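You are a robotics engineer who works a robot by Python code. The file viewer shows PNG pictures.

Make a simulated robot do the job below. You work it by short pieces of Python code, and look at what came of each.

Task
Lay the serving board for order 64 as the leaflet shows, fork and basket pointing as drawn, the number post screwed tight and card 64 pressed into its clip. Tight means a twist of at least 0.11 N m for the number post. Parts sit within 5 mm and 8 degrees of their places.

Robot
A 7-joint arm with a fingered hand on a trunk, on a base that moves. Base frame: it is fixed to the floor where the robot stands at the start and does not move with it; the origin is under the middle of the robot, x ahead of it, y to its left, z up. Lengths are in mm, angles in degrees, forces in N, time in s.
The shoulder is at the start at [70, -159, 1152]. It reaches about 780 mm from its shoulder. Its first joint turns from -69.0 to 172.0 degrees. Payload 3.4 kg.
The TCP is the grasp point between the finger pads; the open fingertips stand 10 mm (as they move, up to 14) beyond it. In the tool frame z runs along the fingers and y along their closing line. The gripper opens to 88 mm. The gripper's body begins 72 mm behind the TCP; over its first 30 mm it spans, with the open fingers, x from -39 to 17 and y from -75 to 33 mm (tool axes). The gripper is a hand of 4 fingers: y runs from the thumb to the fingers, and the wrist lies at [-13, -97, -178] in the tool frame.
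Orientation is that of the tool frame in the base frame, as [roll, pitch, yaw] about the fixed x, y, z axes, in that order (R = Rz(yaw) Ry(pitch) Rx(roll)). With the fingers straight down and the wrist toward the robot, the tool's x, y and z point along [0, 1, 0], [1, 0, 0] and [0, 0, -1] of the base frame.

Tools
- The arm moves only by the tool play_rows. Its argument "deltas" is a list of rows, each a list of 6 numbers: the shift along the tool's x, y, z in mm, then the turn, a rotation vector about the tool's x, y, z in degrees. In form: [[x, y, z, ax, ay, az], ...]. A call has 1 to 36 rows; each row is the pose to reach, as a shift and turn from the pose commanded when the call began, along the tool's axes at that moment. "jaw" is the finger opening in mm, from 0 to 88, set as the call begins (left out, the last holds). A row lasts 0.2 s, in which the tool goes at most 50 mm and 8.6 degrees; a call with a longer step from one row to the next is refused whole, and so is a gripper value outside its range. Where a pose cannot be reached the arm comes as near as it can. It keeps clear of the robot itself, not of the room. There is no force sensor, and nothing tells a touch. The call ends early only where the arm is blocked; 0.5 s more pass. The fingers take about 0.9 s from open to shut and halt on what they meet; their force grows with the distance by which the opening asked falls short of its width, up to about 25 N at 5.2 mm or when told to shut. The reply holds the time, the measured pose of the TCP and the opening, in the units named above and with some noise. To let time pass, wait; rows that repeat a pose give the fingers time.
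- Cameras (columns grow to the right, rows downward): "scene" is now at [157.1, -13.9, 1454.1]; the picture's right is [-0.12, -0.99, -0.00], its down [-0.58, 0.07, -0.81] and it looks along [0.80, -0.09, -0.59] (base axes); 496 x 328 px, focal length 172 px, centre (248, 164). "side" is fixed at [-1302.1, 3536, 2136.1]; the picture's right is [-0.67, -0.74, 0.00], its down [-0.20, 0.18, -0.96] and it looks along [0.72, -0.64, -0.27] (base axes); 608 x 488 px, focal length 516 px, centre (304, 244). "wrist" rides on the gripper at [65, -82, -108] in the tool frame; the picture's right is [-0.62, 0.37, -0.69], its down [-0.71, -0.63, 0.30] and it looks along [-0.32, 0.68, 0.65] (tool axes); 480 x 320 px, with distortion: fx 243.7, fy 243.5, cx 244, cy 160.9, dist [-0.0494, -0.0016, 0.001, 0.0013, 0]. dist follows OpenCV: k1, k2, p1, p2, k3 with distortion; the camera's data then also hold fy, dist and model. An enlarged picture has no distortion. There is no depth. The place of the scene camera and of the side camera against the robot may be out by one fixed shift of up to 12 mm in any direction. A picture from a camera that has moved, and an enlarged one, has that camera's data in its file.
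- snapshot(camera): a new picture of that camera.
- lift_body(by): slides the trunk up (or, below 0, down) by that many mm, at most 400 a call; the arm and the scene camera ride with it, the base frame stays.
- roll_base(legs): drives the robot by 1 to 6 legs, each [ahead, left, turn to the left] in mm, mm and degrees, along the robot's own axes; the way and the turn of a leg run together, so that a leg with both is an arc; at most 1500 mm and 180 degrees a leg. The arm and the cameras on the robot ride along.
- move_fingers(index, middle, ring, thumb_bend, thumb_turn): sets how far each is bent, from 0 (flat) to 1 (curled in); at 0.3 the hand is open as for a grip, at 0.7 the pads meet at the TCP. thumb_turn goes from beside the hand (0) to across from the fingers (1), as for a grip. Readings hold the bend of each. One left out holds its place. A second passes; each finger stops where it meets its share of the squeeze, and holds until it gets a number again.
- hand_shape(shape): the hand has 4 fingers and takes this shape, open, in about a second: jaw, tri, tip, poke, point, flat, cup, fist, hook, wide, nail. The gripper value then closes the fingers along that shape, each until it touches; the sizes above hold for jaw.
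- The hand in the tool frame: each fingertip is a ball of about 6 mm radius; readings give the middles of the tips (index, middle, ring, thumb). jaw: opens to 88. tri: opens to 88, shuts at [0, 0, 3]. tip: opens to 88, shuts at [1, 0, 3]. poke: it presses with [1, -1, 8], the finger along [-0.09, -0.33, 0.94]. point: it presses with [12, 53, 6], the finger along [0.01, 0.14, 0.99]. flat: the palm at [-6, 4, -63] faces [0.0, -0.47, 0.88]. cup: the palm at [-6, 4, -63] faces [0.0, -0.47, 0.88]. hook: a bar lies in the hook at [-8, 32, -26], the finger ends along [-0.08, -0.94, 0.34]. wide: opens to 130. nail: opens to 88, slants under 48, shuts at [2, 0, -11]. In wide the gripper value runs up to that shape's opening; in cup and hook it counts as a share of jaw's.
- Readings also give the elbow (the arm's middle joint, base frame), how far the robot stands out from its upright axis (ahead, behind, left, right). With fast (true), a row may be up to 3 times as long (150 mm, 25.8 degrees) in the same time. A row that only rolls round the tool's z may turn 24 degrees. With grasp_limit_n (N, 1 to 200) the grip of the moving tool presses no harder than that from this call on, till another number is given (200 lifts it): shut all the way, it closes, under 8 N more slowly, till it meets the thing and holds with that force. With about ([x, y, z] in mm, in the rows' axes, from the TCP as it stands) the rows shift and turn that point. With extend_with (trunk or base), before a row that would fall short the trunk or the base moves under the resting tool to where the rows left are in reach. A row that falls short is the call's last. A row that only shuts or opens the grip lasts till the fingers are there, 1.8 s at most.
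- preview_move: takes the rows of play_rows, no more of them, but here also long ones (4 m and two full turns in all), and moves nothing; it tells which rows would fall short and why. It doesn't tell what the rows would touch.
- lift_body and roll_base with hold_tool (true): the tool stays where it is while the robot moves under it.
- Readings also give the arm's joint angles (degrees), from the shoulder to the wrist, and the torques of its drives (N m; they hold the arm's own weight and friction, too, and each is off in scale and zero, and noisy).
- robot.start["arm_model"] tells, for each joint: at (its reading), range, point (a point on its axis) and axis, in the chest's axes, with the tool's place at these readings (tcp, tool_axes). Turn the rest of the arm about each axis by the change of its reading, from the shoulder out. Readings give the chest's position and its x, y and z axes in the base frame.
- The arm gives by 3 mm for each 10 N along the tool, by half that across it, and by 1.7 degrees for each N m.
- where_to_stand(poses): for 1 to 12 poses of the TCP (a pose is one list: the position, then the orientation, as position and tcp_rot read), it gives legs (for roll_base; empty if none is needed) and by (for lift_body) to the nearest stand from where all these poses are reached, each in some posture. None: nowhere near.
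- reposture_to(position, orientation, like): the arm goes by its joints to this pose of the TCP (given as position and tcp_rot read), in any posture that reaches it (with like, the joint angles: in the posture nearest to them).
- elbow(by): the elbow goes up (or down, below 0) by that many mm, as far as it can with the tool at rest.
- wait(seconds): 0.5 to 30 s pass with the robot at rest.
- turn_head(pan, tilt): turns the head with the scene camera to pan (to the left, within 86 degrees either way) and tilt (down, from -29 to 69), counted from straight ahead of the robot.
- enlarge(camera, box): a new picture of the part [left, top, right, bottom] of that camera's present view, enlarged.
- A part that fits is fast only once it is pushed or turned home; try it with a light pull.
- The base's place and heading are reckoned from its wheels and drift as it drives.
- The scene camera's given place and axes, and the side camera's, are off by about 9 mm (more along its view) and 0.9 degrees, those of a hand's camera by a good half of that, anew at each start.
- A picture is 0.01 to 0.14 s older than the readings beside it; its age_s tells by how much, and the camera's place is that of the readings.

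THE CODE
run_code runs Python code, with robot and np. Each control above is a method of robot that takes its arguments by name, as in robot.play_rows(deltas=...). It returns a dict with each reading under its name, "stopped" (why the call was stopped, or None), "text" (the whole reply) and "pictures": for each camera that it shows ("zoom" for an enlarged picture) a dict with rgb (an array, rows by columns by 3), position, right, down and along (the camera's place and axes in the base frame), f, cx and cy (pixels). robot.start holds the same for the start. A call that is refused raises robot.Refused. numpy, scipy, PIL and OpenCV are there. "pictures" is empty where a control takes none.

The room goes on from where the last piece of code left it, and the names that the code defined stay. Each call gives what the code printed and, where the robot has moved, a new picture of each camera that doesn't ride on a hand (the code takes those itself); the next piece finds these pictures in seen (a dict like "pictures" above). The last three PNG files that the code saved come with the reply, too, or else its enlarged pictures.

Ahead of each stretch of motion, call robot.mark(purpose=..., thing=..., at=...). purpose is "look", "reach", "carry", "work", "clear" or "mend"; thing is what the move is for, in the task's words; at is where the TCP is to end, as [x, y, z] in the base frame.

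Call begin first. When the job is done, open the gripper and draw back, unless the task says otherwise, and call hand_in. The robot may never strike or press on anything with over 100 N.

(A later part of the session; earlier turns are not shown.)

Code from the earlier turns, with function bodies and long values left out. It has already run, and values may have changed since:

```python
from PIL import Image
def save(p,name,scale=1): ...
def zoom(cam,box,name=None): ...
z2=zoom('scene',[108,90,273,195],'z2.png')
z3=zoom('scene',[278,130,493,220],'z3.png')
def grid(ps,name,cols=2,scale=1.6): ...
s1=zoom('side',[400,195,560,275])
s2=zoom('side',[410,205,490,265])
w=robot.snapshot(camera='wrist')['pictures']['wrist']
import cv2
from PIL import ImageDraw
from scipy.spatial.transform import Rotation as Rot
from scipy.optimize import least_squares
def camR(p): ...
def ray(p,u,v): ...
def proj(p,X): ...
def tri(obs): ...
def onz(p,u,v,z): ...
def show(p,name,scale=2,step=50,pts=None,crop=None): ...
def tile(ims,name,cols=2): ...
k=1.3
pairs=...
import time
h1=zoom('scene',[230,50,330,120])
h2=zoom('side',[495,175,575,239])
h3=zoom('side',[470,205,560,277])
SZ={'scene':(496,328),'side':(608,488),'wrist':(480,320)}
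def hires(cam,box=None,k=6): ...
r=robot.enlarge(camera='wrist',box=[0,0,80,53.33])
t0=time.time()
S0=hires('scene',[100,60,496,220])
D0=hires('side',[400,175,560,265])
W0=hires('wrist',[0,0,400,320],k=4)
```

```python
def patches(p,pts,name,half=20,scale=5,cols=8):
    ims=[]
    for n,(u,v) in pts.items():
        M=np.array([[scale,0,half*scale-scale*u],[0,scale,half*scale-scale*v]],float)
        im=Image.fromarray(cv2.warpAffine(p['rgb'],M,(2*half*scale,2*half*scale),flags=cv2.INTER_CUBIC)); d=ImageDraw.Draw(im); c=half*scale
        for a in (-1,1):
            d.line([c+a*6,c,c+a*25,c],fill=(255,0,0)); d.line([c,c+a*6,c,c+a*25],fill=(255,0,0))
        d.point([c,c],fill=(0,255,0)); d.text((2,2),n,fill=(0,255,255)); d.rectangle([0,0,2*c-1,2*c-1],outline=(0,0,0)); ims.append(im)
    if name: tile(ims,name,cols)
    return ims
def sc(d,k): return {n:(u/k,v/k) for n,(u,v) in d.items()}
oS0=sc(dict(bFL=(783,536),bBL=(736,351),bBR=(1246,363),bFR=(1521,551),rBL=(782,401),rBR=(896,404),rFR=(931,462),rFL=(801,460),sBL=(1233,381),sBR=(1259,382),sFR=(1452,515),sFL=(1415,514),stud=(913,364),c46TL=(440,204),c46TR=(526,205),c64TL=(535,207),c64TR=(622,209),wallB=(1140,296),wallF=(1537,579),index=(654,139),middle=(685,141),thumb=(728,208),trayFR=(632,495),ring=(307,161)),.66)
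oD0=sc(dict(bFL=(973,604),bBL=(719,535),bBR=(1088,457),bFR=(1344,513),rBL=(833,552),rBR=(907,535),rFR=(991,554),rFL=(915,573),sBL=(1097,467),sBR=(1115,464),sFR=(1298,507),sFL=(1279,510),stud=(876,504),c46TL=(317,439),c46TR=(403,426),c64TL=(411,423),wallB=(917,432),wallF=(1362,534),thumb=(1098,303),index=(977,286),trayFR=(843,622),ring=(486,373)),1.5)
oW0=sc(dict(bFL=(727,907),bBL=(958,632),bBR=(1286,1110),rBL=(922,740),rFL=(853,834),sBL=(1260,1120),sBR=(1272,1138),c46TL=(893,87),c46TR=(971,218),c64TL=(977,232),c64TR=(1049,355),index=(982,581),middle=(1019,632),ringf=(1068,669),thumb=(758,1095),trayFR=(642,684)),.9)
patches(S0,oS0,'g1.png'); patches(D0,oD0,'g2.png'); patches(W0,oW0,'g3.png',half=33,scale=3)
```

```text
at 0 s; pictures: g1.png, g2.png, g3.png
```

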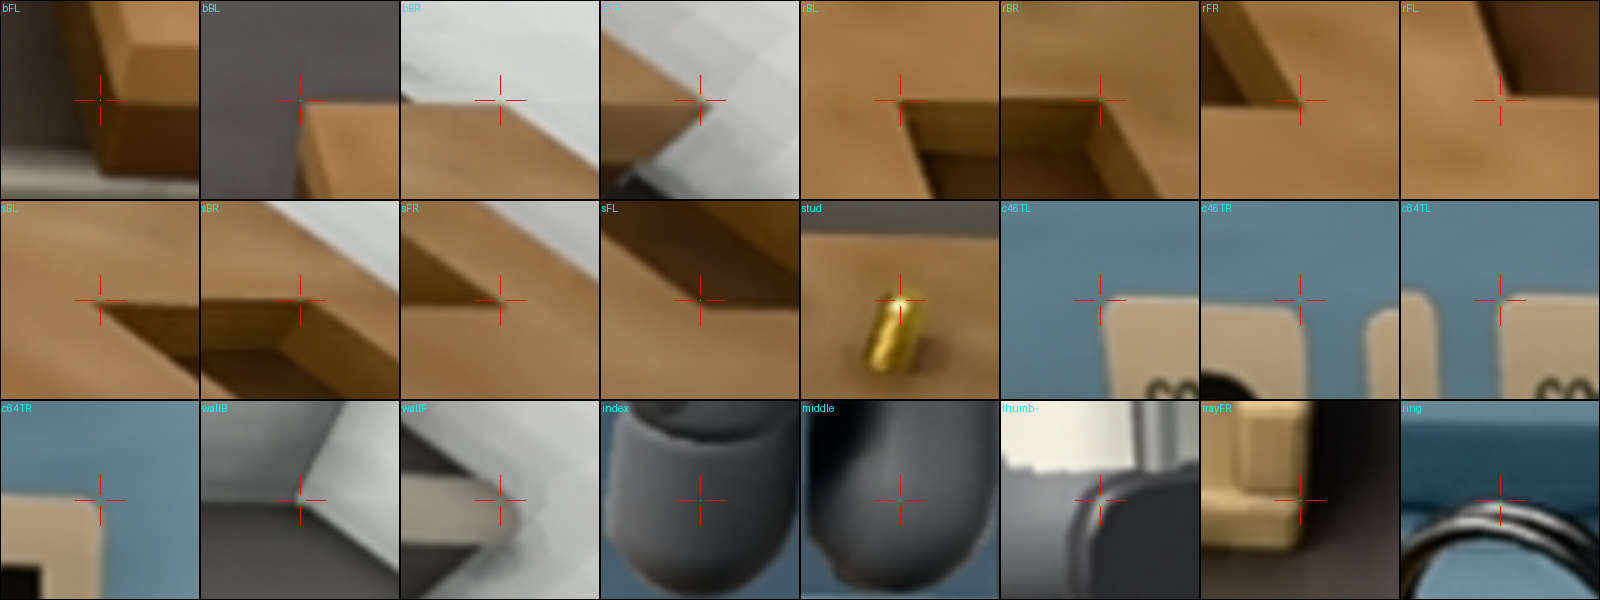

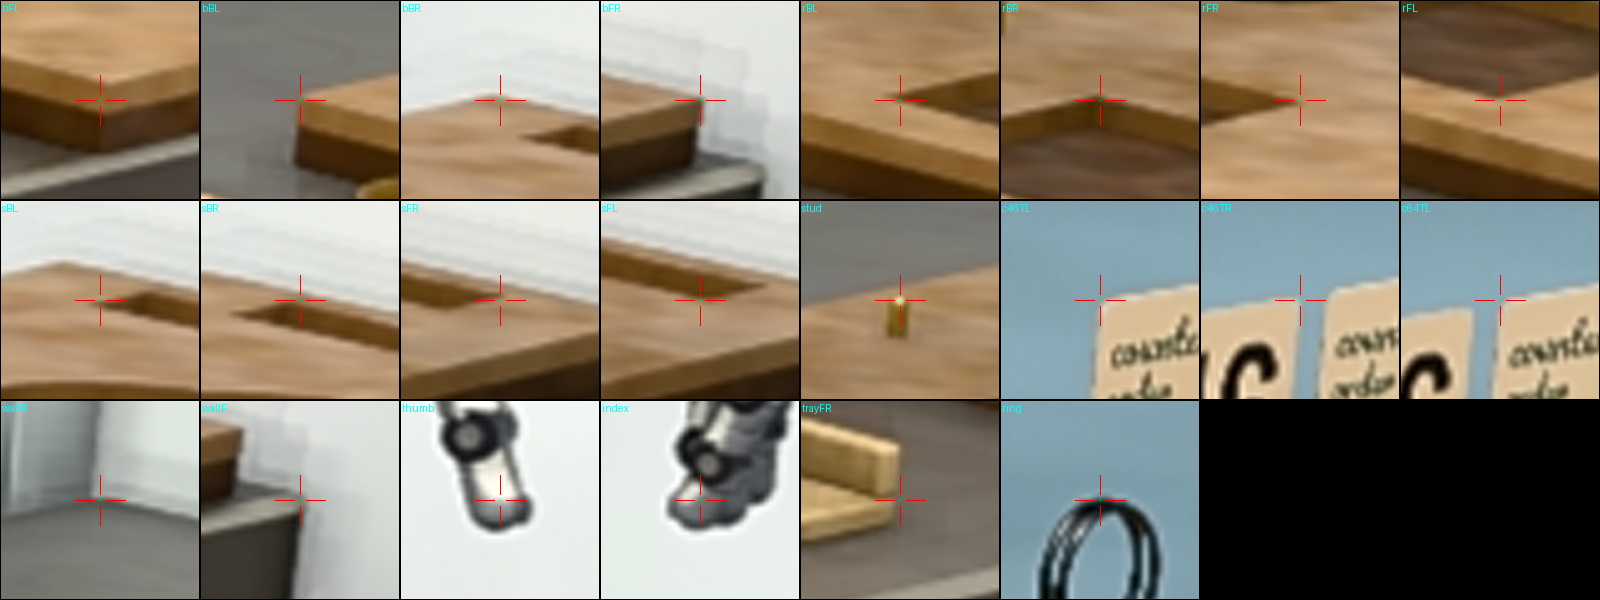

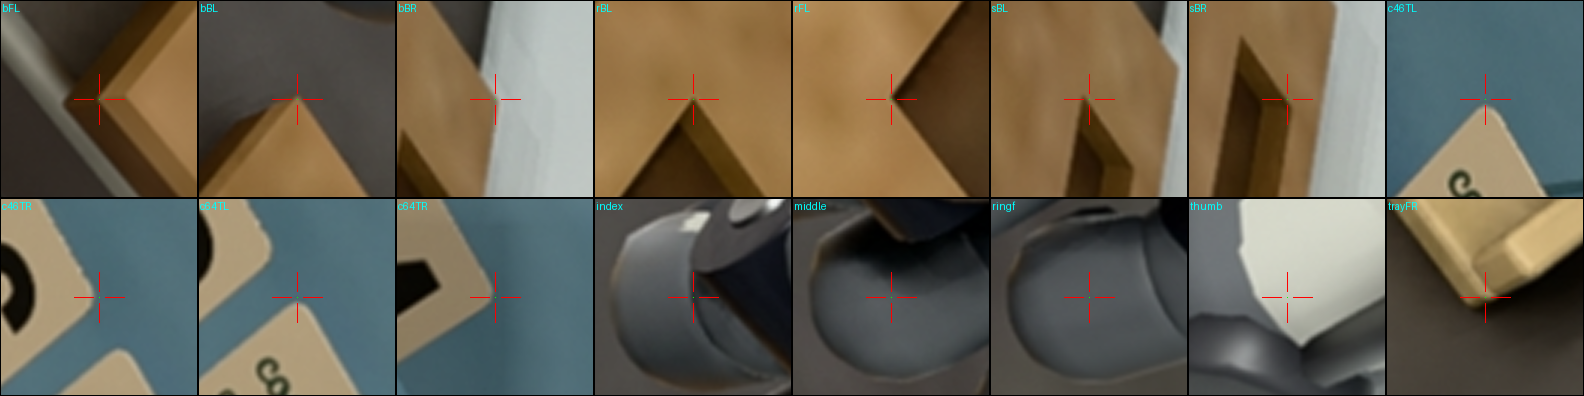

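```python
def adj(o,d,drop=()):
    for n,(a,b) in d.items(): o[n]=(o[n][0]+a,o[n][1]+b)
    for n in drop: o.pop(n,None)
adj(oS0,dict(bFL=(6.2,-11.4),bBL=(.6,.8),bBR=(1,.8),bFR=(2.6,1.4),rBL=(-.2,0),rBR=(.4,-.4),rFR=(1,1.4),rFL=(2,-.8),sBL=(-.4,.8),sBR=(1.4,0),sFR=(1.8,1.6),sFL=(.6,1.6),stud=(1.2,-.6),c46TL=(.4,-1.2),c46TR=(.8,1.6),c64TL=(-.6,-1.4),c64TR=(.4,-.4),wallB=(-.6,.2),trayFR=(.6,2.4),ring=(.6,.6)),['wallF'])
adj(oD0,dict(bFL=(.6,-2.4),bBL=(.2,0),bBR=(-.8,-1),bFR=(-.2,0),rBL=(-1,-.4),rBR=(0,-.6),rFR=(-.4,.2),rFL=(-.6,0),sBL=(-1.6,.4),sBR=(-1,.4),sFR=(1.4,-.8),sFL=(3.6,-1),c64TL=(-.4,.6),wallB=(-.8,-.8),trayFR=(-1.4,1.2),thumb=(-.4,.4),index=(0,.6)),['wallF'])
adj(oW0,dict(bFL=(9.3,-1),bBL=(0,-1),bBR=(1,.7),rBL=(.3,-.3),rFL=(0,-.3),sBL=(-1.3,-1),sBR=(1.7,3),c46TL=(.7,.3),c46TR=(-.7,.3),c64TL=(1.3,.7),c64TR=(.7,-.7),index=(-.7,2.7),middle=(-2.3,2.7),ringf=(-2,2.7),trayFR=(-1.7,0)),['thumb'])
def Rm(rpy): return Rot.from_euler('xyz',rpy,degrees=True).as_matrix()
def tipsW(st): return dict(zip(['index','middle','ringf','thumb'],np.array(st['position'])+np.array(st['fingertips'])@Rm(st['tcp_rot']).T))
st0=robot.start
for p in (S0,D0,W0): p['ep']=0; p['st']=st0
VIEWS=[(S0,oS0),(D0,oD0),(W0,oW0)]
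TOP=set('bFL bBL bBR bFR rBL rBR rFR rFL sBL sBR sFR sFL'.split())
CAL=dict(scene=np.zeros(9),side=np.zeros(6),wrist=np.zeros(6)); EP={0:np.zeros(3)}; CUR=0; LM={}; ZT=1082.
def epT(e,pivot=np.array([500.,-100,0])):
    R=Rot.from_euler('z',e[2],degrees=True).as_matrix(); return R,pivot-R@pivot+np.array([e[0],e[1],0])
def fix(p,cal=None,ep=None,own=None):
    cal=cal or CAL; ep=ep or EP; c=cal[p['cam']]; R=camR(p); P=p['position']+R@c[:3]; R=R@Rot.from_rotvec(np.radians(c[3:6])).as_matrix()
    if p['cam']=='scene': P=P+c[6:9]
    own=p.get('own') if own is None else own
    if own is not None: P=P+own[:3]; R=Rot.from_rotvec(np.radians(own[3:])).as_matrix()@R
    Re,te=epT(ep[0 if p['cam']=='side' else p.get('ep',CUR)]); P=Re@P+te; R=Re@R
    q=dict(p); q.update(position=P,right=R[:,0],down=R[:,1],along=R[:,2]); return q
FT=('index','middle','ringf','thumb')
def BA(verbose=True):
    global CAL,EP,ZT
    cnt={}
    for p,o in VIEWS:
        for n in o:
            if n not in FT: cnt[n]=cnt.get(n,0)+1
    names=[n for n in cnt if cnt[n]>1 or n in TOP]
    for n in names:
        if n not in LM:
            ob=[(fix(p),*o[n]) for p,o in VIEWS if n in o]
            LM[n]=tri(ob)[0] if len(ob)>1 else onz(*ob[0],ZT)
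    eps=[e for e in EP if e!=CUR]; nv=len(VIEWS)
    x0=np.r_[CAL['scene'],CAL['side'],CAL['wrist'],ZT,np.ravel([EP[e] for e in eps]),np.zeros(6*nv),np.ravel([LM[n] for n in names])]
    def un(x):
        cal=dict(scene=x[:9],side=x[9:15],wrist=x[15:21]); i=22; ep={CUR:np.zeros(3)}
        for e in eps: ep[e]=x[i:i+3]; i+=3
        own=x[i:i+6*nv].reshape(-1,6); i+=6*nv
        return cal,x[21],ep,own,dict(zip(names,x[i:].reshape(-1,3)))
    def res(x,det=False):
        cal,zt,ep,own,L=un(x); r=[]; D=[]
        for (p,o),ow in zip(VIEWS,own):
            q=fix(p,cal,ep,ow); ns=[n for n in o if n in L or n in FT]; Re,te=epT(ep[p['ep']]); tw=tipsW(p['st'])
            X=np.array([L[n] if n in L else Re@tw[n]+te for n in ns]); e=proj(q,X)-np.array([o[n] for n in ns])
            dist=np.linalg.norm(X-q['position'],axis=1)
            s=np.array([1.0 if n in L else max(1.,1.0*q['f']/d) for n,d in zip(ns,dist)])
            r.append((e/s[:,None]).ravel()); D.append(dict(zip(ns,np.round(np.linalg.norm(e,axis=1),1))))
        if det: return D
        r+= [cal['scene']/np.array([5,5,7,.55,.55,.55,6,6,6]),cal['side']/np.array([12,12,12,.7,.7,.7]),cal['wrist']/np.array([3,3,4,.35,.35,.35]),(own/np.array([.3,.3,.3,.06,.06,.06])).ravel()]
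        r+=[ep[e]/np.array([10,10,1.]) for e in eps]; r.append([(L[n][2]-zt)/.1 for n in names if n in TOP])
        return np.concatenate(r)
    s=least_squares(res,x0,loss='soft_l1',f_scale=2.,x_scale='jac',max_nfev=40)
    CAL,ZT,EP,own,L=un(s.x); LM.update(L)
    for (p,o),ow in zip(VIEWS,own): p['own']=ow
    C=np.linalg.pinv(s.jac.T@s.jac); sd=np.sqrt(np.diag(C))
    if verbose:
        with np.printoptions(precision=2):
            print('cost',round(s.cost,1),'ZT',round(ZT,1),'+-',round(sd[21],1)); print(CAL); print('wrist sd',sd[15:21]); print('EP',EP)
        for (p,o),d in zip(VIEWS,res(s.x,True)): print(p['cam'],'rms',round(float(np.sqrt(np.mean(np.square(list(d.values()))))),1),{k:float(v) for k,v in d.items() if v>2})
        i=len(x0)-3*len(names)
        if verbose is True:
            for j,n in enumerate(names): print(n,LM[n],'+-',sd[i+3*j:i+3*j+3])
BA()
```

```text
cost 18.8 ZT 1067.4 +- 1.5
{'scene': array([ 2.74,  1.4 ,  9.01,  0.7 ,  0.03, -0.32,  2.95, -4.43, -5.36]), 'side': array([ 0.75, -8.16, -2.21, -0.2 , -0.2 ,  0.18]), 'wrist': array([-0.86, -1.23,  5.3 , -0.33,  0.04, -0.05])}
wrist sd [0.89 0.83 2.02 0.18 0.2  0.19]
EP {0: array([0., 0., 0.])}
scene rms 0.7 {}
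side rms 1.0 {'rBL': 2.3}
wrist rms 1.8 {'index': 3.0, 'middle': 4.0, 'ringf': 4.4}
bFL [ 520.  -219.3 1067.4] +- [1.6 1.4 1.5]
bBL [ 786.1 -259.5 1067.4] +- [2.4 1.9 1.5]
bBR [ 703.2 -793.6 1067.4] +- [3.2 5.1 1.5]
bFR [ 437.  -755.4 1067.4] +- [2.4 5.3 1.5]
rBL [ 688.1 -275.4 1067.4] +- [2.  1.7 1.5]
rBR [ 671.4 -384.5 1067.4] +- [2.2 2.2 1.5]
rFR [ 583.1 -371.6 1067.4] +- [2.  2.1 1.5]
rFL [ 599.2 -261.9 1067.4] +- [1.7 1.6 1.5]
sBL [ 673.2 -747.9 1067.4] +- [3.  4.6 1.5]
sBR [ 668.7 -774.5 1067.4] +- [3.  4.9 1.5]
sFR [ 475.9 -747.5 1067.4] +- [2.5 5.1 1.5]
sFL [ 480.1 -719.  1067.4] +- [2.4 4.8 1.5]
stud [ 725.7 -428.2 1077.5] +- [2.8 2.8 2. ]
c46TL [1004.5   60.5 1169.1] +- [2.8 2.2 2.3]
c46TR [ 984.6  -43.1 1169. ] +- [2.8 2.1 2.2]
c64TL [ 983.4  -53.9 1168.6] +- [2.8 2.1 2.1]
c64TR [ 966.  -158.  1167.8] +- [8.1 2.5 3.9]
wallB [ 909.1 -854.6 1044.9] +- [5.2 6.9 3. ]
trayFR [ 582.9 -109.  1053.8] +- [1.8 1.5 1.7]
ring [ 786.9  146.8 1279.6] +- [2.2 1.9 1.6]
at 0 s; pictures: none, as the robot has not moved
```

```python
def circ(c,r,n=180):
    t=np.linspace(0,2*np.pi,n,endpoint=False); return np.c_[c[0]+r*np.cos(t),c[1]+r*np.sin(t),np.full(n,c[2])]
def dist2curve(P,uv):
    a=P; b=np.roll(P,-1,0); out=[]
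    for q in uv:
        t=np.clip(((q-a)*(b-a)).sum(1)/((b-a)**2).sum(1),0,1); d=np.linalg.norm(a+t[:,None]*(b-a)-q,axis=1); out.append(d.min())
    return np.array(out)
def fitcirc(obs,x0,z=None):
    def res(x):
        c=[x[0],x[1],x[2] if z is None else z]
        return np.concatenate([dist2curve(proj(p,circ(c,x[3])),np.array(uv,float)) for p,uv in obs]+[[1e-3*(x[2]-x0[2])]])
    s=least_squares(res,x0,x_scale=10.,diff_step=1e-5); x=s.x
    if z is not None: x[2]=z
    return x,round(float(np.sqrt(np.mean(s.fun**2))),2)
S,D,Wf=fix(S0),fix(D0),fix(W0)
A=lambda l,k:np.array(l,float)/k
OB={}
OB['big']=fitcirc([(S,A([(387,311),(582,301),(480,262),(485,345),(420,337),(550,334)],.66)),(D,A([(430,502),(665,517),(545,480),(550,538)],1.5)),(Wf,A([(627,215),(690,124),(899,345),(840,420),(800,175)],.9))],[820,0,1130,95])
OB['cup']=fitcirc([(S,A([(532,418),(594,419),(563,402),(564,437)],.66)),(D,A([(737,565),(800,568),(768,558),(768,576)],1.5)),(Wf,A([(617,520),(651,485),(711,541),(675,579)],.9))],[620,-50,1110,26])
OB['small']=fitcirc([(S,A([(377,268),(340,258),(335,279),(300,262)],.66))],[920,200,1095,48],z=1095)
OB['rbig']=fitcirc([(S,A([(1114,418),(1146,403),(1260,458),(1228,473),(1200,412),(1170,462)],.66)),(D,A([(1050,501),(1174,511),(1105,492),(1125,521)],1.5))],[590,-620,1067,55],z=ZT)
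OB['rsmall']=fitcirc([(S,A([(999,469),(1022,456),(1091,495),(1068,508)],.66)),(D,A([(1032,544),(1112,548),(1068,537),(1076,556)],1.5))],[540,-450,1067,33],z=ZT)
OB['rcup']=fitcirc([(S,A([(980,405),(994,398),(1027,414),(1014,421)],.66)),(D,A([(957,518),(1004,521),(980,514),(982,525)],1.5))],[660,-480,1067,20],z=ZT)
for k,v in OB.items(): print(k,*v)
T=lambda *o:tri([(p,u/k,v/k) for p,k,u,v in o])
print('post base bottom front',T((S,.66,355,384),(D,1.5,469,628)))
print('post rod top',T((S,.66,317,203),(D,1.5,484,414)))
print('post cone top',T((S,.66,351,358),(D,1.5,471,597),(Wf,.9,552,132)))
print('fork handle end',T((S,.66,305,433),(D,1.5,551,654),(Wf,.9,364,153)))
print('fork tine far',T((S,.66,514,428),(Wf,.9,622,458)), 'near',T((S,.66,510,442),(Wf,.9,595,471),(D,1.5,721,605)))
print('fork neck',T((S,.66,425,431),(Wf,.9,512,340),(D,1.5,650,621)))
print('basket FR',T((S,.66,282,319),(D,1.5,428,551)),'FL',T((S,.66,139,310),(D,1.5,310,574)),'BR',T((S,.66,315,268),(D,1.5,335,524)),'handle',T((S,.66,133,343),(D,1.5,458,567)))
print('cup bottom',T((S,.66,567,463),(D,1.5,764,620)))
ims=[]
for p,k,cr in ((S,1,(150,200,1000,780)),(D,1.5,(120,220,620,490))):
    pts=np.vstack([proj(p,circ(v[0][:3],v[0][3],60)) for v in OB.values()]); ims.append(show(p,None,k*1.8,100,pts,cr))
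ims[0].save('g1.png'); ims[1].save('g2.png')
```

```text
big [ 801.8    7.3 1135.7   97.4] 1.89
cup [ 627.   -56.4 1106.5   26. ] 0.88
small [-1328.1   829.2  1095.   2412.1] 10.5
rbig [ 595.  -622.2 1067.4   54. ] 0.95
rsmall [ 550.3 -453.  1067.4   33.5] 0.52
rcup [ 651.7 -482.7 1067.4   20.1] 0.43
post base bottom front (array([ 782.8,  148.4, 1056.7]), [1.0, 1.0])
post rod top (array([ 786. ,  146.4, 1244.1]), [0.0, 0.0])
post cone top (array([ 784.4,  147.1, 1084.8]), [1.0, 0.3, 0.8])
fork handle end (array([ 688.4,  176.8, 1062.4]), [2.1, 2.3, 0.2])
fork tine far (array([ 665.7,  -14.3, 1072.2]), [0.0, 0.0]) near (array([ 641.7,  -10.7, 1076.6]), [1.3, 1.2, 0.4])
fork neck (array([ 664.6,   64.8, 1074.2]), [1.5, 0.6, 2.1])
basket FR (array([ 791.7,  205.5, 1132.1]), [2.1, 2.1]) FL (array([ 813.8,  345.4, 1135.6]), [0.2, 0.2]) BR (array([ 893.4,  193.4, 1137.3]), [1.2, 1.2]) handle (array([ 705.2,  299.6, 1155.8]), [1.3, 1.3])
cup bottom (array([ 627.3,  -59.1, 1057.8]), [0.6, 0.6])
at 0 s; pictures: g1.png, g2.png
```

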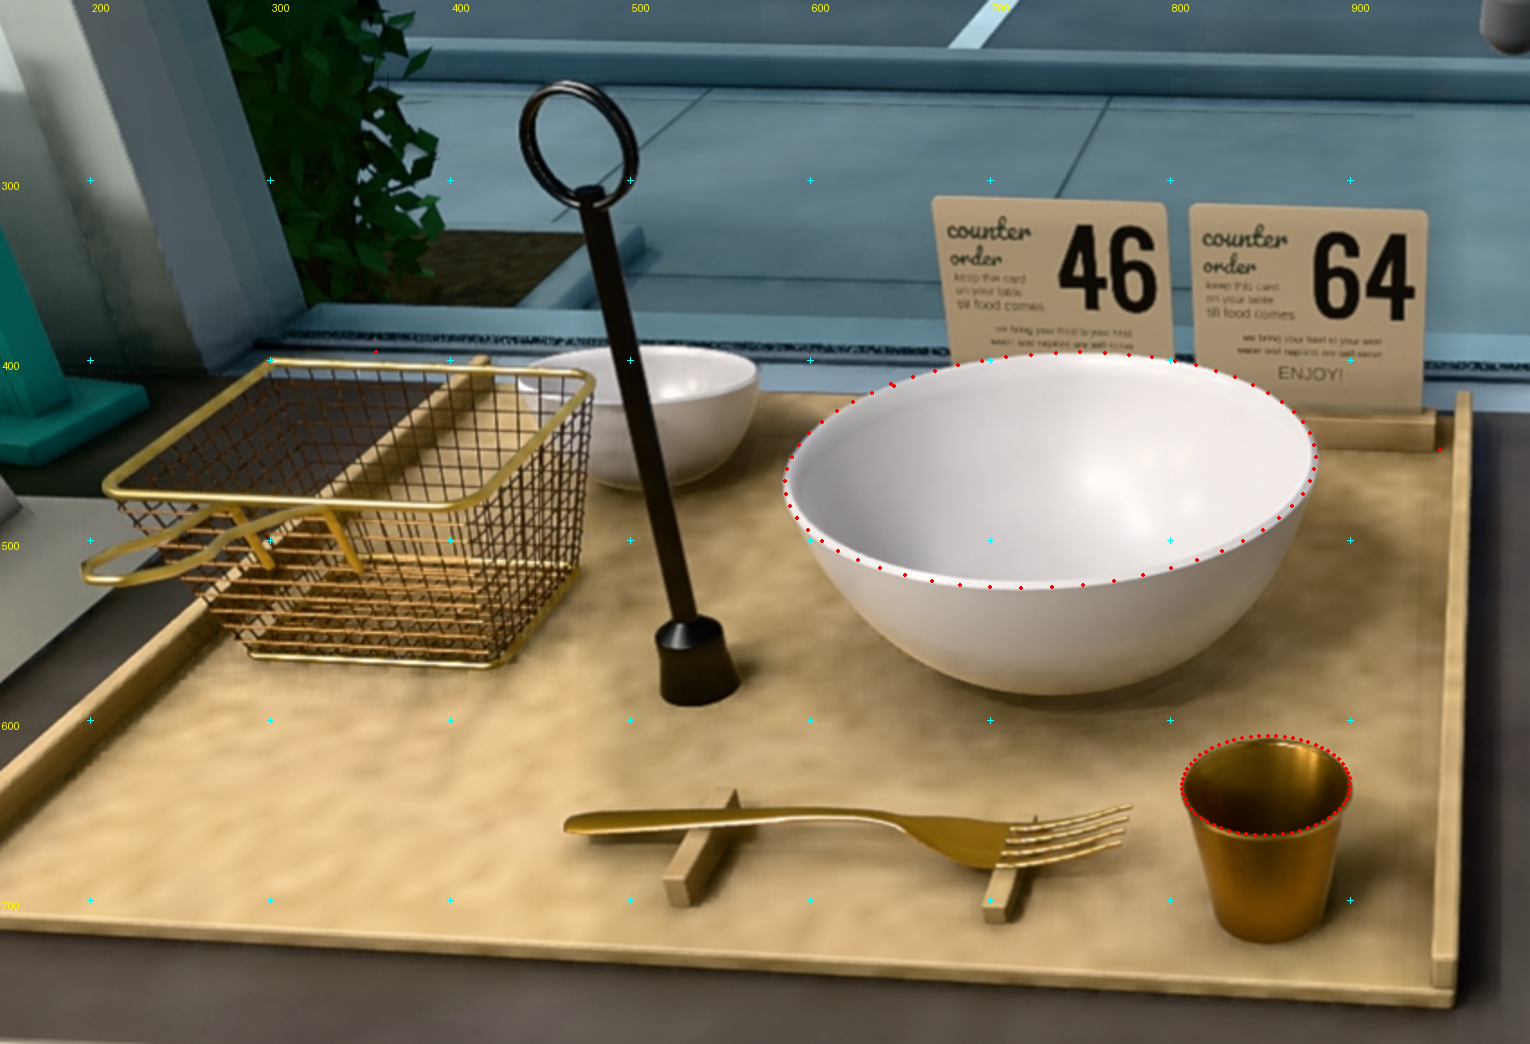

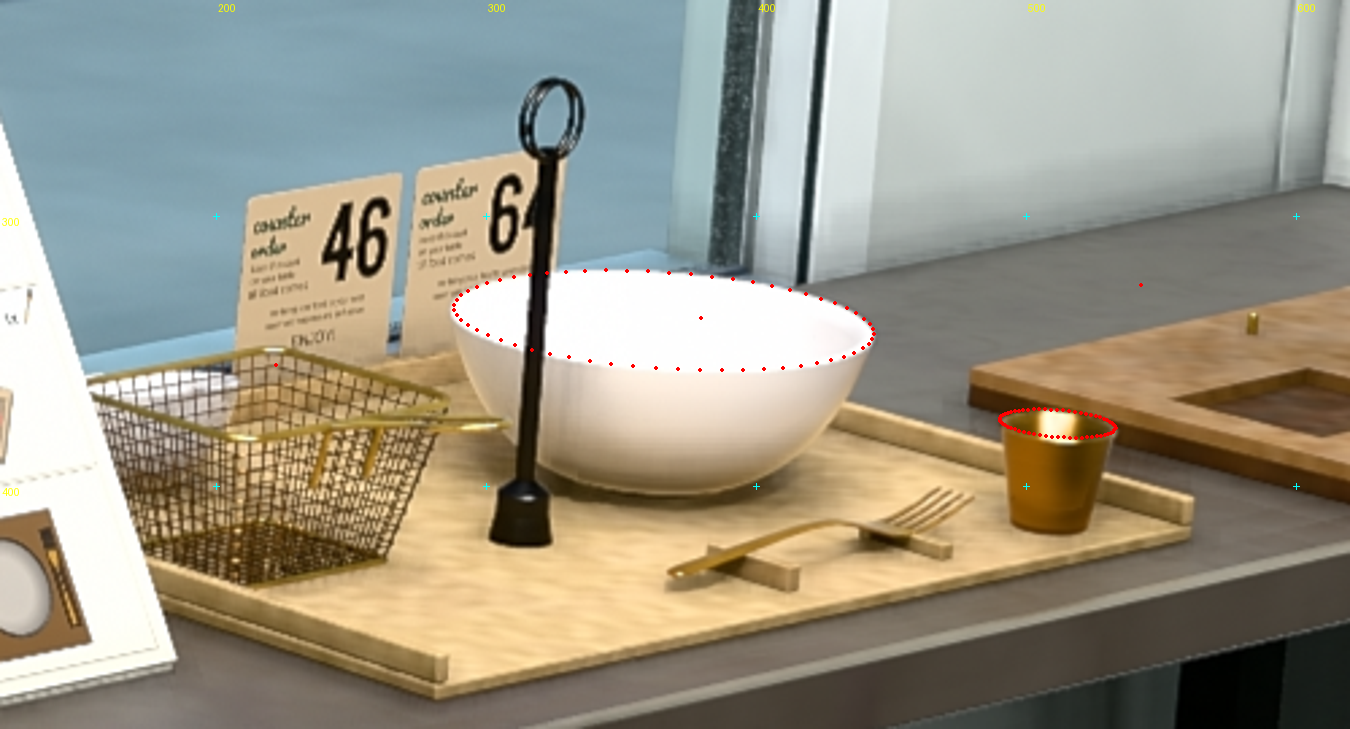

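```python
AM=robot.start['arm_model']; AT=np.array(AM['at']); RNG=np.array(AM['range']); PT=np.array(AM['point']); AX=np.array(AM['axis']); AX/=np.linalg.norm(AX,axis=1)[:,None]
R0=np.array(AM['tool_axes']).T; U_,_,V_=np.linalg.svd(R0); R0=U_@V_; T0=np.array(AM['tcp'])
def rod(a,t):
    K=np.array([[0,-a[2],a[1]],[a[2],0,-a[0]],[-a[1],a[0],0]]); return np.eye(3)+np.sin(t)*K+(1-np.cos(t))*K@K
def fk(q):
    R=np.eye(3);t=np.zeros(3);P=[];Ax=[]
    for i in range(7):
        P.append(R@PT[i]+t);Ax.append(R@AX[i]); Ri=rod(AX[i],np.radians(q[i]-AT[i])); t=R@(PT[i]-Ri@PT[i])+t; R=R@Ri
    return R@T0+t,R@R0,np.array(P),np.array(Ax)
def ik(p,R,q0,it=60):
    q=np.array(q0,float)
    for _ in range(it):
        t,Rc,P,Ax=fk(q); e=np.r_[p-t,200*Rot.from_matrix(R@Rc.T).as_rotvec()]
        if np.linalg.norm(e)<.3: break
        J=np.r_[np.cross(Ax,t-P).T,200*Ax.T]
        for _2 in range(3):
            dq=np.degrees(J.T@np.linalg.solve(J@J.T+100*np.eye(6),e)); b=((q<=RNG[:,0]+1e-6)&(dq<0))|((q>=RNG[:,1]-1e-6)&(dq>0))
            if not b.any(): break
            J[:,b]=0
        q=np.clip(q+dq*min(1,20/max(1e-9,np.abs(dq).max())),RNG[:,0],RNG[:,1])
    return q,np.linalg.norm(e)
# analytic sweep of the elbow's swivel
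SH=PT[1]; WR=PT[5]; WT=R0.T@(WR-T0)
def sub1(a,u,v):
    u=u-a*(a@u); v=v-a*(a@v); return np.arctan2(a@np.cross(u,v),u@v)
def dec3(R,a1,a2,a3):
    v=R@a3; c=a1@v; out=[]
    A_=a1@(a3-a2*(a2@a3)); B_=a1@np.cross(a2,a3); C_=c-(a1@a2)*(a2@a3); h=np.hypot(A_,B_)
    if abs(C_)>h: return out
    for s in(1,-1):
        t2=np.arctan2(B_,A_)+s*np.arccos(C_/h); t1=sub1(a1,rod(a2,t2)@a3,v); R3=(rod(a1,t1)@rod(a2,t2)).T@R; t3=sub1(a3,a2,R3@a2); out.append(np.degrees([t1,t2,t3]))
    return out
q4s=np.linspace(15,144,260); W4=np.array([rod(AX[3],np.radians(a-AT[3]))@(WR-PT[3])+PT[3] for a in q4s]); D4=np.linalg.norm(W4-SH,axis=1)
def wrap(q,mid): return (q-mid+180)%360-180+mid
def sweep(p,R,n=36):
    w=p+R@WT-SH; d=np.linalg.norm(w)
    if d>D4.max() or d<D4.min(): return []
    q4=np.interp(-d,-D4,q4s); R4=rod(AX[3],np.radians(q4-AT[3])); w0=R4@(WR-PT[3])+PT[3]-SH
    Ra=Rot.align_vectors([w],[w0])[0].as_matrix(); out=[]; mid=RNG.mean(1)
    for s in np.linspace(0,2*np.pi,n,endpoint=False):
        Rs=rod(w/d,s)@Ra
        for a in dec3(Rs,*AX[:3]):
            a=wrap(a+AT[:3],mid[:3])
            if (a<RNG[:3,0]).any() or (a>RNG[:3,1]).any(): continue
            for b in dec3((Rs@R4).T@R@R0.T,*AX[4:]):
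                q=np.r_[a,q4,wrap(b+AT[4:],mid[4:])]; m=np.minimum(q-RNG[:,0],RNG[:,1]-q).min()
                if m>0: out.append((m,q,SH+Rs@(PT[3]-SH)))
    return out
def Rz(a): return Rot.from_euler('z',a,degrees=True).as_matrix()
def hand(psi,tx=0,ty=0): return Rz(psi)@Rm([180,0,90])@Rot.from_euler('xy',[tx,ty],degrees=True).as_matrix()
print(D4.max(),WT)
# counter frame poses
def best(pc,R,sh,zc,hd=0,filt=None):
    Rb=Rz(hd); p=Rb.T@(np.array(pc,float)-[sh[0],sh[1],zc])+[SH[0],SH[1],0]
    s=[o for o in sweep(p,Rb.T@R) if o[1][5]<0 or True]
    s=[o for o in s if o[2][2]+zc>1130]
    return max(s,key=lambda o:o[0]) if s else None
for sh in [(400,-100),(400,-200),(430,-50)]:
  for zc in (1152,1215):
    print(sh,zc,[ (psi,(lambda o:None if o is None else int(o[0]))(best((782,-315,1245),hand(psi),sh,zc))) for psi in range(-180,181,20)])
```

```text
574.5547118330485 [ -12.6  -96.9 -177.8]
(400, -100) 1152 [(-180, None), (-160, None), (-140, 6), (-120, 19), (-100, 12), (-80, 7), (-60, 11), (-40, 15), (-20, 19), (0, 20), (20, 25), (40, 18), (60, 14), (80, 3), (100, None), (120, None), (140, None), (160, None), (180, None)]
(400, -100) 1215 [(-180, None), (-160, 3), (-140, 17), (-120, 17), (-100, 12), (-80, 9), (-60, 11), (-40, 14), (-20, 23), (0, 27), (20, 27), (40, 27), (60, 20), (80, 15), (100, 0), (120, None), (140, None), (160, None), (180, None)]
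(400, -200) 1152 [(-180, None), (-160, None), (-140, 3), (-120, 12), (-100, 6), (-80, 5), (-60, 9), (-40, 13), (-20, 23), (0, 23), (20, 26), (40, 27), (60, 22), (80, 16), (100, 5), (120, None), (140, None), (160, None), (180, None)]
(400, -200) 1215 [(-180, None), (-160, 2), (-140, 13), (-120, 12), (-100, 9), (-80, 10), (-60, 10), (-40, 18), (-20, 22), (0, 30), (20, 28), (40, 32), (60, 27), (80, 23), (100, 16), (120, 4), (140, None), (160, None), (180, None)]
(430, -50) 1152 [(-180, None), (-160, None), (-140, 13), (-120, 19), (-100, 13), (-80, 11), (-60, 12), (-40, 13), (-20, 14), (0, 18), (20, 22), (40, 16), (60, 11), (80, None), (100, None), (120, None), (140, None), (160, None), (180, None)]
(430, -50) 1215 [(-180, None), (-160, 8), (-140, 22), (-120, 17), (-100, 12), (-80, 10), (-60, 10), (-40, 14), (-20, 12), (0, 18), (20, 23), (40, 20), (60, 17), (80, 9), (100, None), (120, None), (140, None), (160, None), (180, None)]
at 0 s; pictures: none, as the robot has not moved
```

```python
B0=hires('side',[500,170,608,430],k=3); B0['ep']=0; q=fix(B0)
pts=np.vstack([proj(q,[[x,y,z] for z in np.linspace(900,1200,16)]) for x,y in((100,100),(150,100))]+[proj(q,[[0,0,z] for z in np.linspace(0,1500,31)])])
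show(B0,'g1.png',1.6,100,pts)
poses={'post':((755,263,1231),hand(0)),'post20':((755,263,1231),hand(20)),'postup':((755,263,1330),hand(20)),'card':((980,41,1150),hand(0)),'cardtop':((782,-315,1400),hand(0)),
'bigN':((700,127,1120),hand(0)),'bigNp':((590,-526,1130),hand(0)),'bigR':((792,35,1120),hand(90)),'bigRp':((590,-526,1130),hand(0)),'cup':((628,38,1095),hand(0)),'cupp':((717,-380,1100),hand(0)),
'smallN':((860,340,1090),hand(20)),'smallC':((902,354,1085),hand(20)),'smallp':((570,-366,1100),hand(0)),'baskF':((745,394,1125),hand(0)),'baskFp':((620,-225,1135),hand(0)),'baskR':((803,330,1125),hand(90)),'baskRp':((677,-290,1135),hand(90)),
'fork':((650,200,1070),hand(0)),'fork180':((650,200,1070),hand(180)),'forkp':((670,-653,1070),hand(-90)),'forkp90':((670,-653,1070),hand(90)),'scr60':((782,-315,1245),hand(60)),'scr-120':((782,-315,1245),hand(-120)),'scr-80':((782,-315,1245),hand(-80))}
cands=[((400,-100),0),((400,-60),0),((430,-60),0),((400,-60),15),((400,-100),15),((400,-140),20)]
print(cands)
for n,(p,R) in poses.items():
    print(n.ljust(8),[(lambda o:None if o is None else int(o[0]))(best(p,R,sh,1215,hd)) for sh,hd in cands])
```

```text
[((400, -100), 0), ((400, -60), 0), ((430, -60), 0), ((400, -60), 15), ((400, -100), 15), ((400, -140), 20)]
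post     [16, 24, 25, 33, 26, 23]
post20   [22, 31, 31, 38, 34, 30]
postup   [18, 27, 28, 30, 29, 23]
card     [41, 46, 50, 50, 51, 49]
cardtop  [20, 21, 20, 21, 22, 19]
bigN     [16, 10, 6, 10, 16, 24]
bigNp    [29, 32, 29, 24, 25, 27]
bigR     [44, 44, 36, 44, 44, 46]
bigRp    [29, 32, 29, 24, 25, 27]
cup      [None, None, None, None, None, None]
cupp     [33, 38, 33, 38, 33, 25]
smallN   [1, 11, 14, 26, 16, None]
smallC   [None, 1, 7, 16, None, None]
smallp   [14, 23, 22, 23, 14, 5]
baskF    [None, None, None, 11, None, None]
baskFp   [None, 1, None, 1, None, None]
baskR    [11, 20, 24, 35, 26, 17]
baskRp   [21, 20, 18, 18, 21, 25]
fork     [21, 13, 10, 13, 21, 30]
fork180  [22, 28, 31, 34, 30, 27]
forkp    [55, 35, 45, 35, 57, 56]
forkp90  [None, None, None, None, None, None]
scr60    [20, 18, 17, 15, 16, 17]
scr-120  [17, 22, 17, 25, 21, 19]
scr-80   [9, 11, 8, 18, 13, 11]
at 0 s; pictures: g1.png
```

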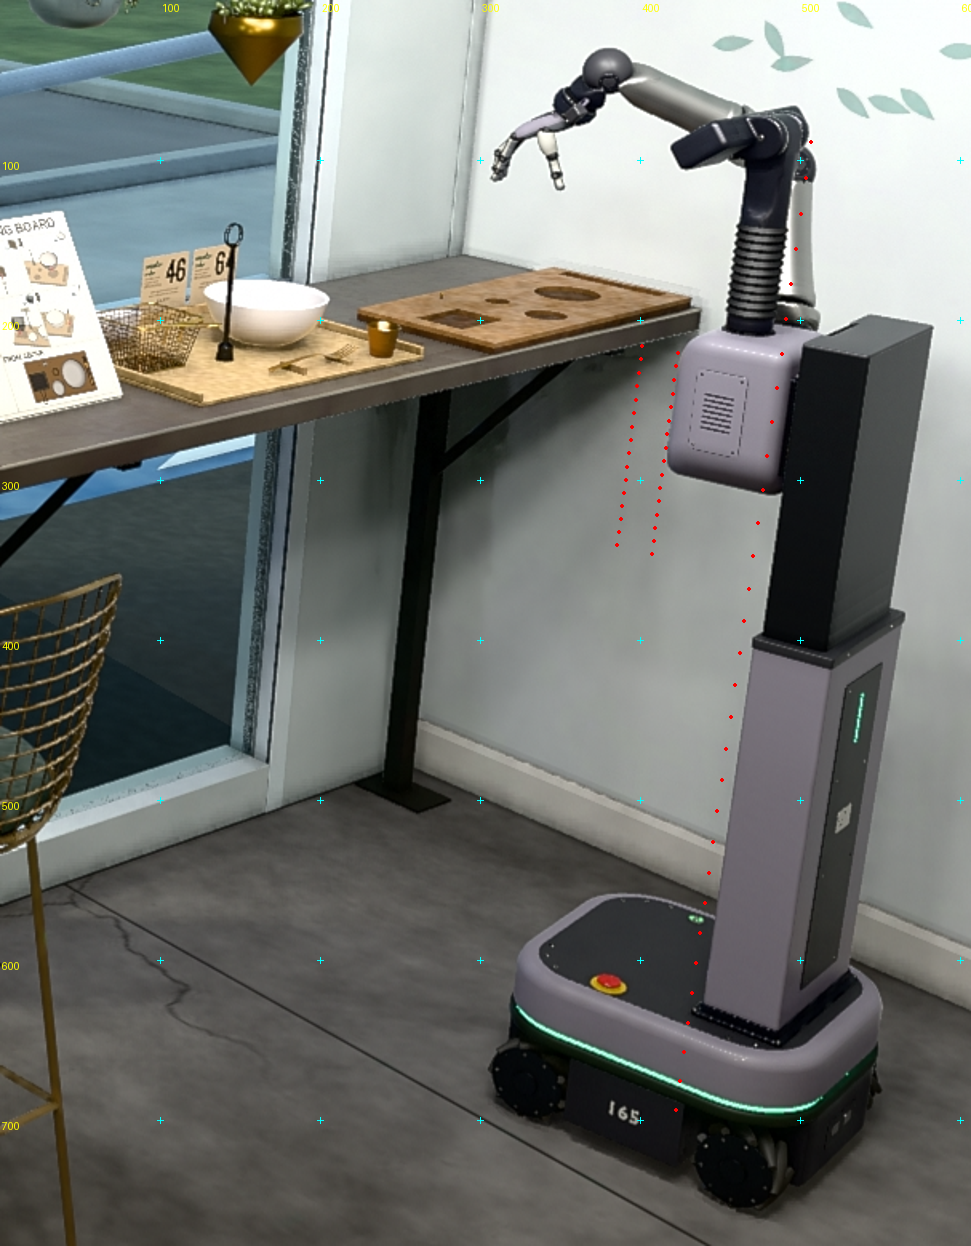

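```python
TH=-8.6; RC=Rz(TH)
toC=lambda p:RC.T@np.array(p,float); toB=lambda p:RC@np.array(p,float)
sp=dict(robot.start['pictures']['scene']); sp['cam']='scene'; sp['ep']=0
pl=tri([(fix(sp),212,28),(D,520/1.5,115/1.5)]); print('planter tip',pl,toC(pl[0]))
print('sign of tilt: wrist offset',hand(0,35)@WT,hand(0,-35)@WT)
def rim(c,r,psis,tx): return [((c[0]+r*np.cos(np.radians(a)),c[1]+r*np.sin(np.radians(a)),c[2]),hand(a,tx)) for a in psis]
TX=-35 if abs((hand(0,-35)@WT)[0])<abs((hand(0,35)@WT)[0]) else 35
opts={'post':[((755,263,1231),hand(10))],'postup':[((755,200,1330),hand(10))],'card':[((980,41,1150),hand(0))],'cardtop':[((782,-315,1400),hand(0))],
'big':rim((792,127,1115),90,(-60,-30,0),TX),'bigp':rim((681,-526,1125),90,(-60,-30,0),TX),'cup':[((628,38,1095),hand(a)) for a in(0,30,60)],'cupp':[((717,-380,1100),hand(-10))],
'small':[((902,354,1085),hand(a)) for a in(0,30,60,90)],'smallp':[((612,-366,1090),hand(a)) for a in(50,70)],
'baskR':[((803,330,1120),hand(90))],'baskRp':[((677,-290,1130),hand(90))],
'fork180':[((650,181,1070),hand(180))],'forkp':[((680,-653,1075),hand(-90))],'scr60':[((782,-315,1245),hand(60))],'scr-120':[((782,-315,1245),hand(-120))],'scr-80':[((782,-315,1245),hand(-80))]}
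print(list(opts))
for sh in [(350,-60),(380,-60),(410,-60),(380,-20),(380,-100)]:
  for hd in (0,9,18):
    m=[max([(lambda o:-1 if o is None else int(o[0]))(best(p,R,sh,1215,hd)) for p,R in l]) for l in opts.values()]
    print(sh,hd,min(m),m)
```

```text
planter tip (array([ 855. ,   13.3, 1476.1]), [1.9, 1.9]) [ 843.4  141.  1476.1]
sign of tilt: wrist offset [ 22.6 -12.6 201.2] [-181.4  -12.6   90.1]
['post', 'postup', 'card', 'cardtop', 'big', 'bigp', 'cup', 'cupp', 'small', 'smallp', 'baskR', 'baskRp', 'fork180', 'forkp', 'scr60', 'scr-120', 'scr-80']
(350, -60) 0 -1 [26, 31, 36, 24, 36, -1, 3, 46, -1, 35, 11, 21, 25, -1, 17, 24, 19]
(350, -60) 9 -1 [33, 28, 41, 23, 38, -1, 3, 39, -1, 30, 20, 20, 28, -1, 17, 26, 20]
(350, -60) 18 -1 [38, 30, 41, 22, 37, -1, 0, 40, -1, 24, 29, 19, 29, -1, 16, 26, 24]
(380, -60) 0 -1 [27, 29, 43, 21, 39, -1, -1, 41, -1, 32, 18, 20, 28, 13, 20, 24, 14]
(380, -60) 9 -1 [34, 27, 50, 21, 36, -1, -1, 33, 6, 27, 27, 19, 32, 13, 17, 26, 16]
(380, -60) 18 -1 [35, 26, 51, 20, 39, -1, -1, 39, 15, 23, 36, 17, 33, 13, 16, 29, 22]
(410, -60) 0 -1 [28, 26, 47, 20, 37, -1, -1, 36, 6, 27, 22, 20, 32, 35, 17, 20, 10]
(410, -60) 9 -1 [34, 26, 49, 19, 40, -1, -1, 33, 15, 24, 31, 19, 34, 35, 16, 21, 14]
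(410, -60) 18 -1 [32, 23, 48, 18, 38, -1, -1, 36, 24, 21, 39, 22, 38, 35, 15, 24, 20]
(380, -20) 0 -1 [34, 29, 48, 22, 38, -1, -1, 43, 12, 31, 27, 20, 31, -1, 11, 27, 19]
(380, -20) 9 -1 [35, 27, 53, 21, 39, -1, -1, 40, 21, 27, 35, 18, 34, -1, 11, 31, 22]
(380, -20) 18 -1 [33, 24, 51, 18, 39, -1, -1, 43, 30, 23, 44, 17, 34, -1, 11, 32, 28]
(380, -100) 0 -1 [19, 27, 37, 20, 37, -1, -1, 32, -1, 30, 7, 20, 23, 49, 22, 21, 12]
(380, -100) 9 -1 [26, 27, 45, 22, 37, -1, -1, 32, -1, 26, 16, 20, 28, 49, 18, 22, 13]
(380, -100) 18 -1 [32, 28, 50, 22, 37, -1, -1, 32, -1, 23, 25, 20, 32, 49, 17, 25, 16]
at 0 s; pictures: none, as the robot has not moved
```

```python
def mm(p,R,sh,hd,zc=1215):
    o=best(p,R,sh,zc,hd); return -1 if o is None else int(o[0])
ps=list(range(-180,180,30)); print(ps)
for sh,hd in [((400,-70),9),((400,-70),18),((370,-60),18)]:
    print(sh,hd)
    print('cup   ',[mm((628,38,1095),hand(a),sh,hd) for a in ps])
    print('cupp  ',[mm((717,-380,1100),hand(a),sh,hd) for a in ps])
    print('big   ',[mm(*rim((792,127,1115),90,[a],TX)[0],sh,hd) for a in ps])
    print('bigp  ',[mm(*rim((681,-526,1125),90,[a],TX)[0],sh,hd) for a in ps])
    print('small ',[mm((902,354,1085),hand(a),sh,hd) for a in ps])
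    print('smallp',[mm((612,-366,1090),hand(a),sh,hd) for a in ps])
```

```text
[-180, -150, -120, -90, -60, -30, 0, 30, 60, 90, 120, 150]
(400, -70) 9
cup    [27, 23, 20, 16, 5, -1, -1, -1, -1, 3, 14, 22]
cupp   [21, 33, 27, 23, 27, 30, 35, 35, 24, 18, 6, 7]
big    [30, 25, 29, 32, 37, 38, 30, 23, 22, 25, 32, 38]
bigp   [36, 31, -1, -1, -1, -1, -1, 17, 36, 33, 35, 36]
small  [-1, -1, -1, -1, -1, -1, -1, 9, 5, -1, -1, -1]
smallp [31, 25, 19, 12, 8, 13, 23, 25, 23, 22, 15, 24]
(400, -70) 18
cup    [27, 24, 21, 16, 5, -1, -1, -1, -1, 1, 14, 22]
cupp   [21, 38, 31, 27, 27, 30, 36, 30, 30, 18, 6, 7]
big    [30, 25, 29, 29, 35, 39, 34, 28, 27, 31, 35, 38]
bigp   [34, 27, -1, -1, -1, -1, -1, 17, 35, 35, 33, 35]
small  [-1, -1, -1, -1, -1, -1, -1, 18, 14, -1, -1, -1]
smallp [36, 28, 22, 12, 8, 13, 23, 23, 21, 18, 17, 25]
(370, -60) 18
cup    [25, 21, 21, 19, 8, -1, -1, -1, -1, 10, 20, 29]
cupp   [13, 36, 33, 29, 29, 34, 38, 33, 25, 12, -1, -1]
big    [35, 30, 28, 31, 36, 37, 22, -1, 21, 30, 36, 37]
bigp   [32, 29, -1, -1, -1, -1, -1, -1, 33, 33, 32, 36]
small  [-1, -1, -1, -1, -1, -1, -1, -1, -1, -1, -1, -1]
smallp [34, 32, 26, 18, 14, 18, 28, 26, 20, 22, 16, 20]
at 0 s; pictures: none, as the robot has not moved
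```

```python
optsA={'post':[((755,263,1231),hand(10))],'card':[((980,41,1150),hand(0))],'cardtop':[((782,-315,1400),hand(0))],
'big':rim((792,127,1115),90,(60,90),TX),'bigp':rim((681,-526,1125),90,(60,90),TX),'cup':[((628,38,1095),hand(a)) for a in(-30,0,30,60)],'cupp':[((717,-380,1100),hand(-10))],
'scr60':[((782,-315,1245),hand(60))],'scr-120':[((782,-315,1245),hand(-120))],'scr-80':[((782,-315,1245),hand(-80))]}
print(list(optsA))
for sh in [(360,-60),(360,-110),(380,-150),(380,-180),(400,-180)]:
  for hd in (9,20,30):
    m=[max([mm(p,R,sh,hd) for p,R in l]) for l in optsA.values()]
    print(sh,hd,min(m),m)
o=best((628,38,1095),hand(-60),(400,-70),1215,9); print(o)
```

```text
['post', 'card', 'cardtop', 'big', 'bigp', 'cup', 'cupp', 'scr60', 'scr-120', 'scr-80']
(360, -60) 9 1 [33, 47, 23, 22, 33, 1, 37, 18, 27, 19]
(360, -60) 20 -1 [37, 48, 21, 29, 33, -1, 41, 15, 28, 25]
(360, -60) 30 1 [33, 48, 20, 34, 32, 1, 43, 16, 28, 31]
(360, -110) 9 2 [23, 39, 23, 2, 37, 7, 34, 20, 25, 14]
(360, -110) 20 7 [31, 41, 23, 12, 34, 7, 32, 17, 27, 18]
(360, -110) 30 7 [37, 41, 22, 13, 33, 7, 34, 16, 27, 25]
(380, -150) 9 -1 [15, 37, 18, -1, 33, 11, 23, 20, 19, 10]
(380, -150) 20 -1 [25, 46, 20, -1, 36, 11, 23, 19, 22, 13]
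(380, -150) 30 -1 [32, 46, 24, -1, 36, 11, 23, 18, 25, 18]
(380, -180) 9 -1 [7, 30, 18, -1, 30, 16, 19, 24, 18, 8]
(380, -180) 20 -1 [17, 38, 16, -1, 35, 16, 19, 20, 20, 10]
(380, -180) 30 -1 [25, 38, 21, -1, 36, 16, 19, 19, 24, 15]
(400, -180) 9 -1 [8, 35, 14, -1, 28, 14, 15, 19, 14, 5]
(400, -180) 20 -1 [18, 44, 14, -1, 33, 14, 15, 19, 17, 8]
(400, -180) 30 -1 [26, 49, 18, -1, 35, 14, 15, 19, 21, 13]
(np.float64(5.688118837384877), array([157.3,  15.9,  49.6, 138.3, 119.3,  78. , -24.8]), array([ 193.1, -213.3,  247. ]))
at 0 s; pictures: none, as the robot has not moved
```

```python
KEYS=['time','position','tcp_rot','width','bend','fingertips','joint angles','joint torques','elbow','chest position','robot x, y, heading']
ST=dict(robot.start)
def rep(r,quiet=False):
    global ST
    if 'position' in r: ST=dict(ST); ST.update({k:v for k,v in r.items() if k!='pictures'})
    if r.get('stopped'): print('STOPPED:',r['stopped'])
    if not quiet: print({k:r.get(k) for k in KEYS})
    return r
robot.mark(purpose='reach',thing='number post',at=[786,146,1231])
r=rep(robot.roll_base(legs=[[275,0,0]])); print(r['text'][:300])
r=rep(robot.lift_body(by=60,hold_tool=True))
r=rep(robot.turn_head(pan=-18,tilt=46))
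```

```text
{'time': 2.3, 'position': [703.6, -97.8, 1367.1], 'tcp_rot': [179.9, -0.1, 89.9], 'width': 87.8, 'bend': [0.3, 0.3, 0.3, 0.3, 0.97], 'fingertips': [[4.9, 48.7, 1.9], [-9.6, 50.6, 3.7], [-22.2, 49.7, 0.1], [-0.2, -49.9, 1.0]], 'joint angles': [169.6, 26.7, 51.6, 78.7, -50.3, -84.3, 37.0], 'joint torques': [4.61, -2.62, 3.15, -3.29, -0.23, 0.27, -0.03], 'elbow': [399.1, -264.7, 1407.4], 'chest position': [268.2, -1.9, 1152.1], 'robot x, y, heading': [265.8, -1.8, -0.1]}
time: 2.3
position: [703.6, -97.8, 1367.1]
tcp_rot: [179.9, -0.1, 89.9]
width: 87.8
shape: jaw
bend: [0.3, 0.3, 0.3, 0.3, 0.97]
fingertips: [[4.9, 48.7, 1.9], [-9.6, 50.6, 3.7], [-22.2, 49.7, 0.1], [-0.2, -49.9, 1.0]]
joint angles: [169.6, 26.7, 51.6, 78.7, -50.3, -84.3, 37.0]
joint torques: [4.61, 
{'time': 3.8, 'position': [703.1, -96.5, 1366.4], 'tcp_rot': [179.8, -0.1, 89.9], 'width': 87.8, 'bend': [0.3, 0.3, 0.3, 0.3, 0.97], 'fingertips': [[4.9, 48.7, 1.9], [-9.6, 50.6, 3.7], [-22.2, 49.7, 0.1], [-0.2, -49.9, 1.0]], 'joint angles': [169.6, 32.9, 50.8, 93.9, -55.3, -77.3, 44.7], 'joint torques': [4.24, -2.97, 3.49, -3.49, -0.26, 0.3, 0.0], 'elbow': [401.0, -292.4, 1449.2], 'chest position': [266.9, -1.8, 1209.4], 'robot x, y, heading': [265.9, -1.8, -0.1]}
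{'time': 4.9, 'position': [703.2, -96.3, 1366.8], 'tcp_rot': [179.9, -0.1, 89.9], 'width': 87.8, 'bend': [0.3, 0.3, 0.3, 0.3, 0.97], 'fingertips': [[4.9, 48.7, 1.9], [-9.6, 50.6, 3.7], [-22.2, 49.7, 0.1], [-0.2, -49.9, 1.0]], 'joint angles': [169.6, 32.8, 50.8, 93.7, -55.3, -77.4, 44.6], 'joint torques': [4.68, -2.98, 3.51, -3.41, -0.3, 0.29, -0.02], 'elbow': [401.0, -292.4, 1449.2], 'chest position': [267.0, -1.8, 1209.3], 'robot x, y, heading': [265.9, -1.8, -0.1]}
at 5 s; pictures: scene, side
```

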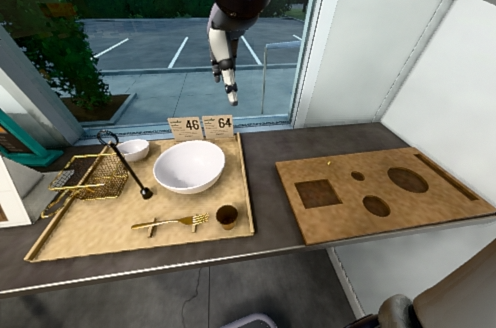

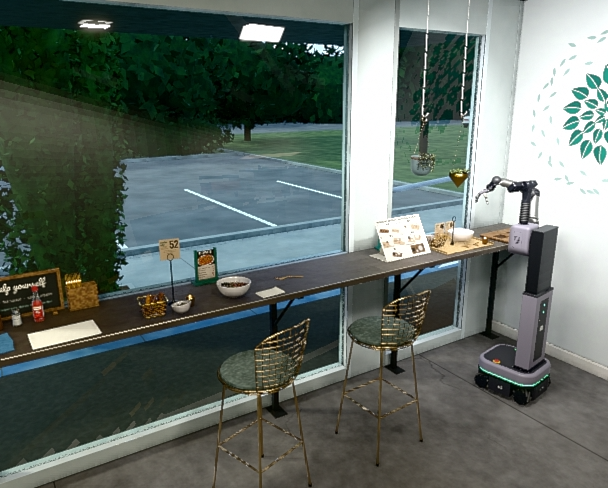

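```python
def shot(cam,box=None,k=6):
    p=hires(cam,box,k); p['ep']=CUR; p['st']=dict(ST); return p
def newepoch():
    global CUR
    CUR=max(EP)+1; EP[CUR]=np.zeros(3)
def predict(p,names=None,tips=True):
    q=fix(p); H,W=p['rgb'].shape[:2]; o={}; L=dict(LM)
    if tips: L.update(tipsW(p['st']))
    for n,X in L.items():
        if names and n not in names: continue
        if (X-q['position'])@q['along']<20: continue
        u,v=proj(q,X)[0]
        if 5<u<W-5 and 5<v<H-5: o[n]=(u,v)
    return o
newepoch()
S1=shot('scene',[20,50,496,265]); W1=shot('wrist',None,4); D1=shot('side',[400,170,560,265])
oS1=predict(S1); oW1=predict(W1)
show(S1,'g1.png',.55,200,list(oS1.values())); show(W1,'g2.png',.75,200,list(oW1.values())); patches(S1,oS1,'g3.png',half=33,scale=3)
```

```text
at 5 s; pictures: g1.png, g2.png, g3.png
```

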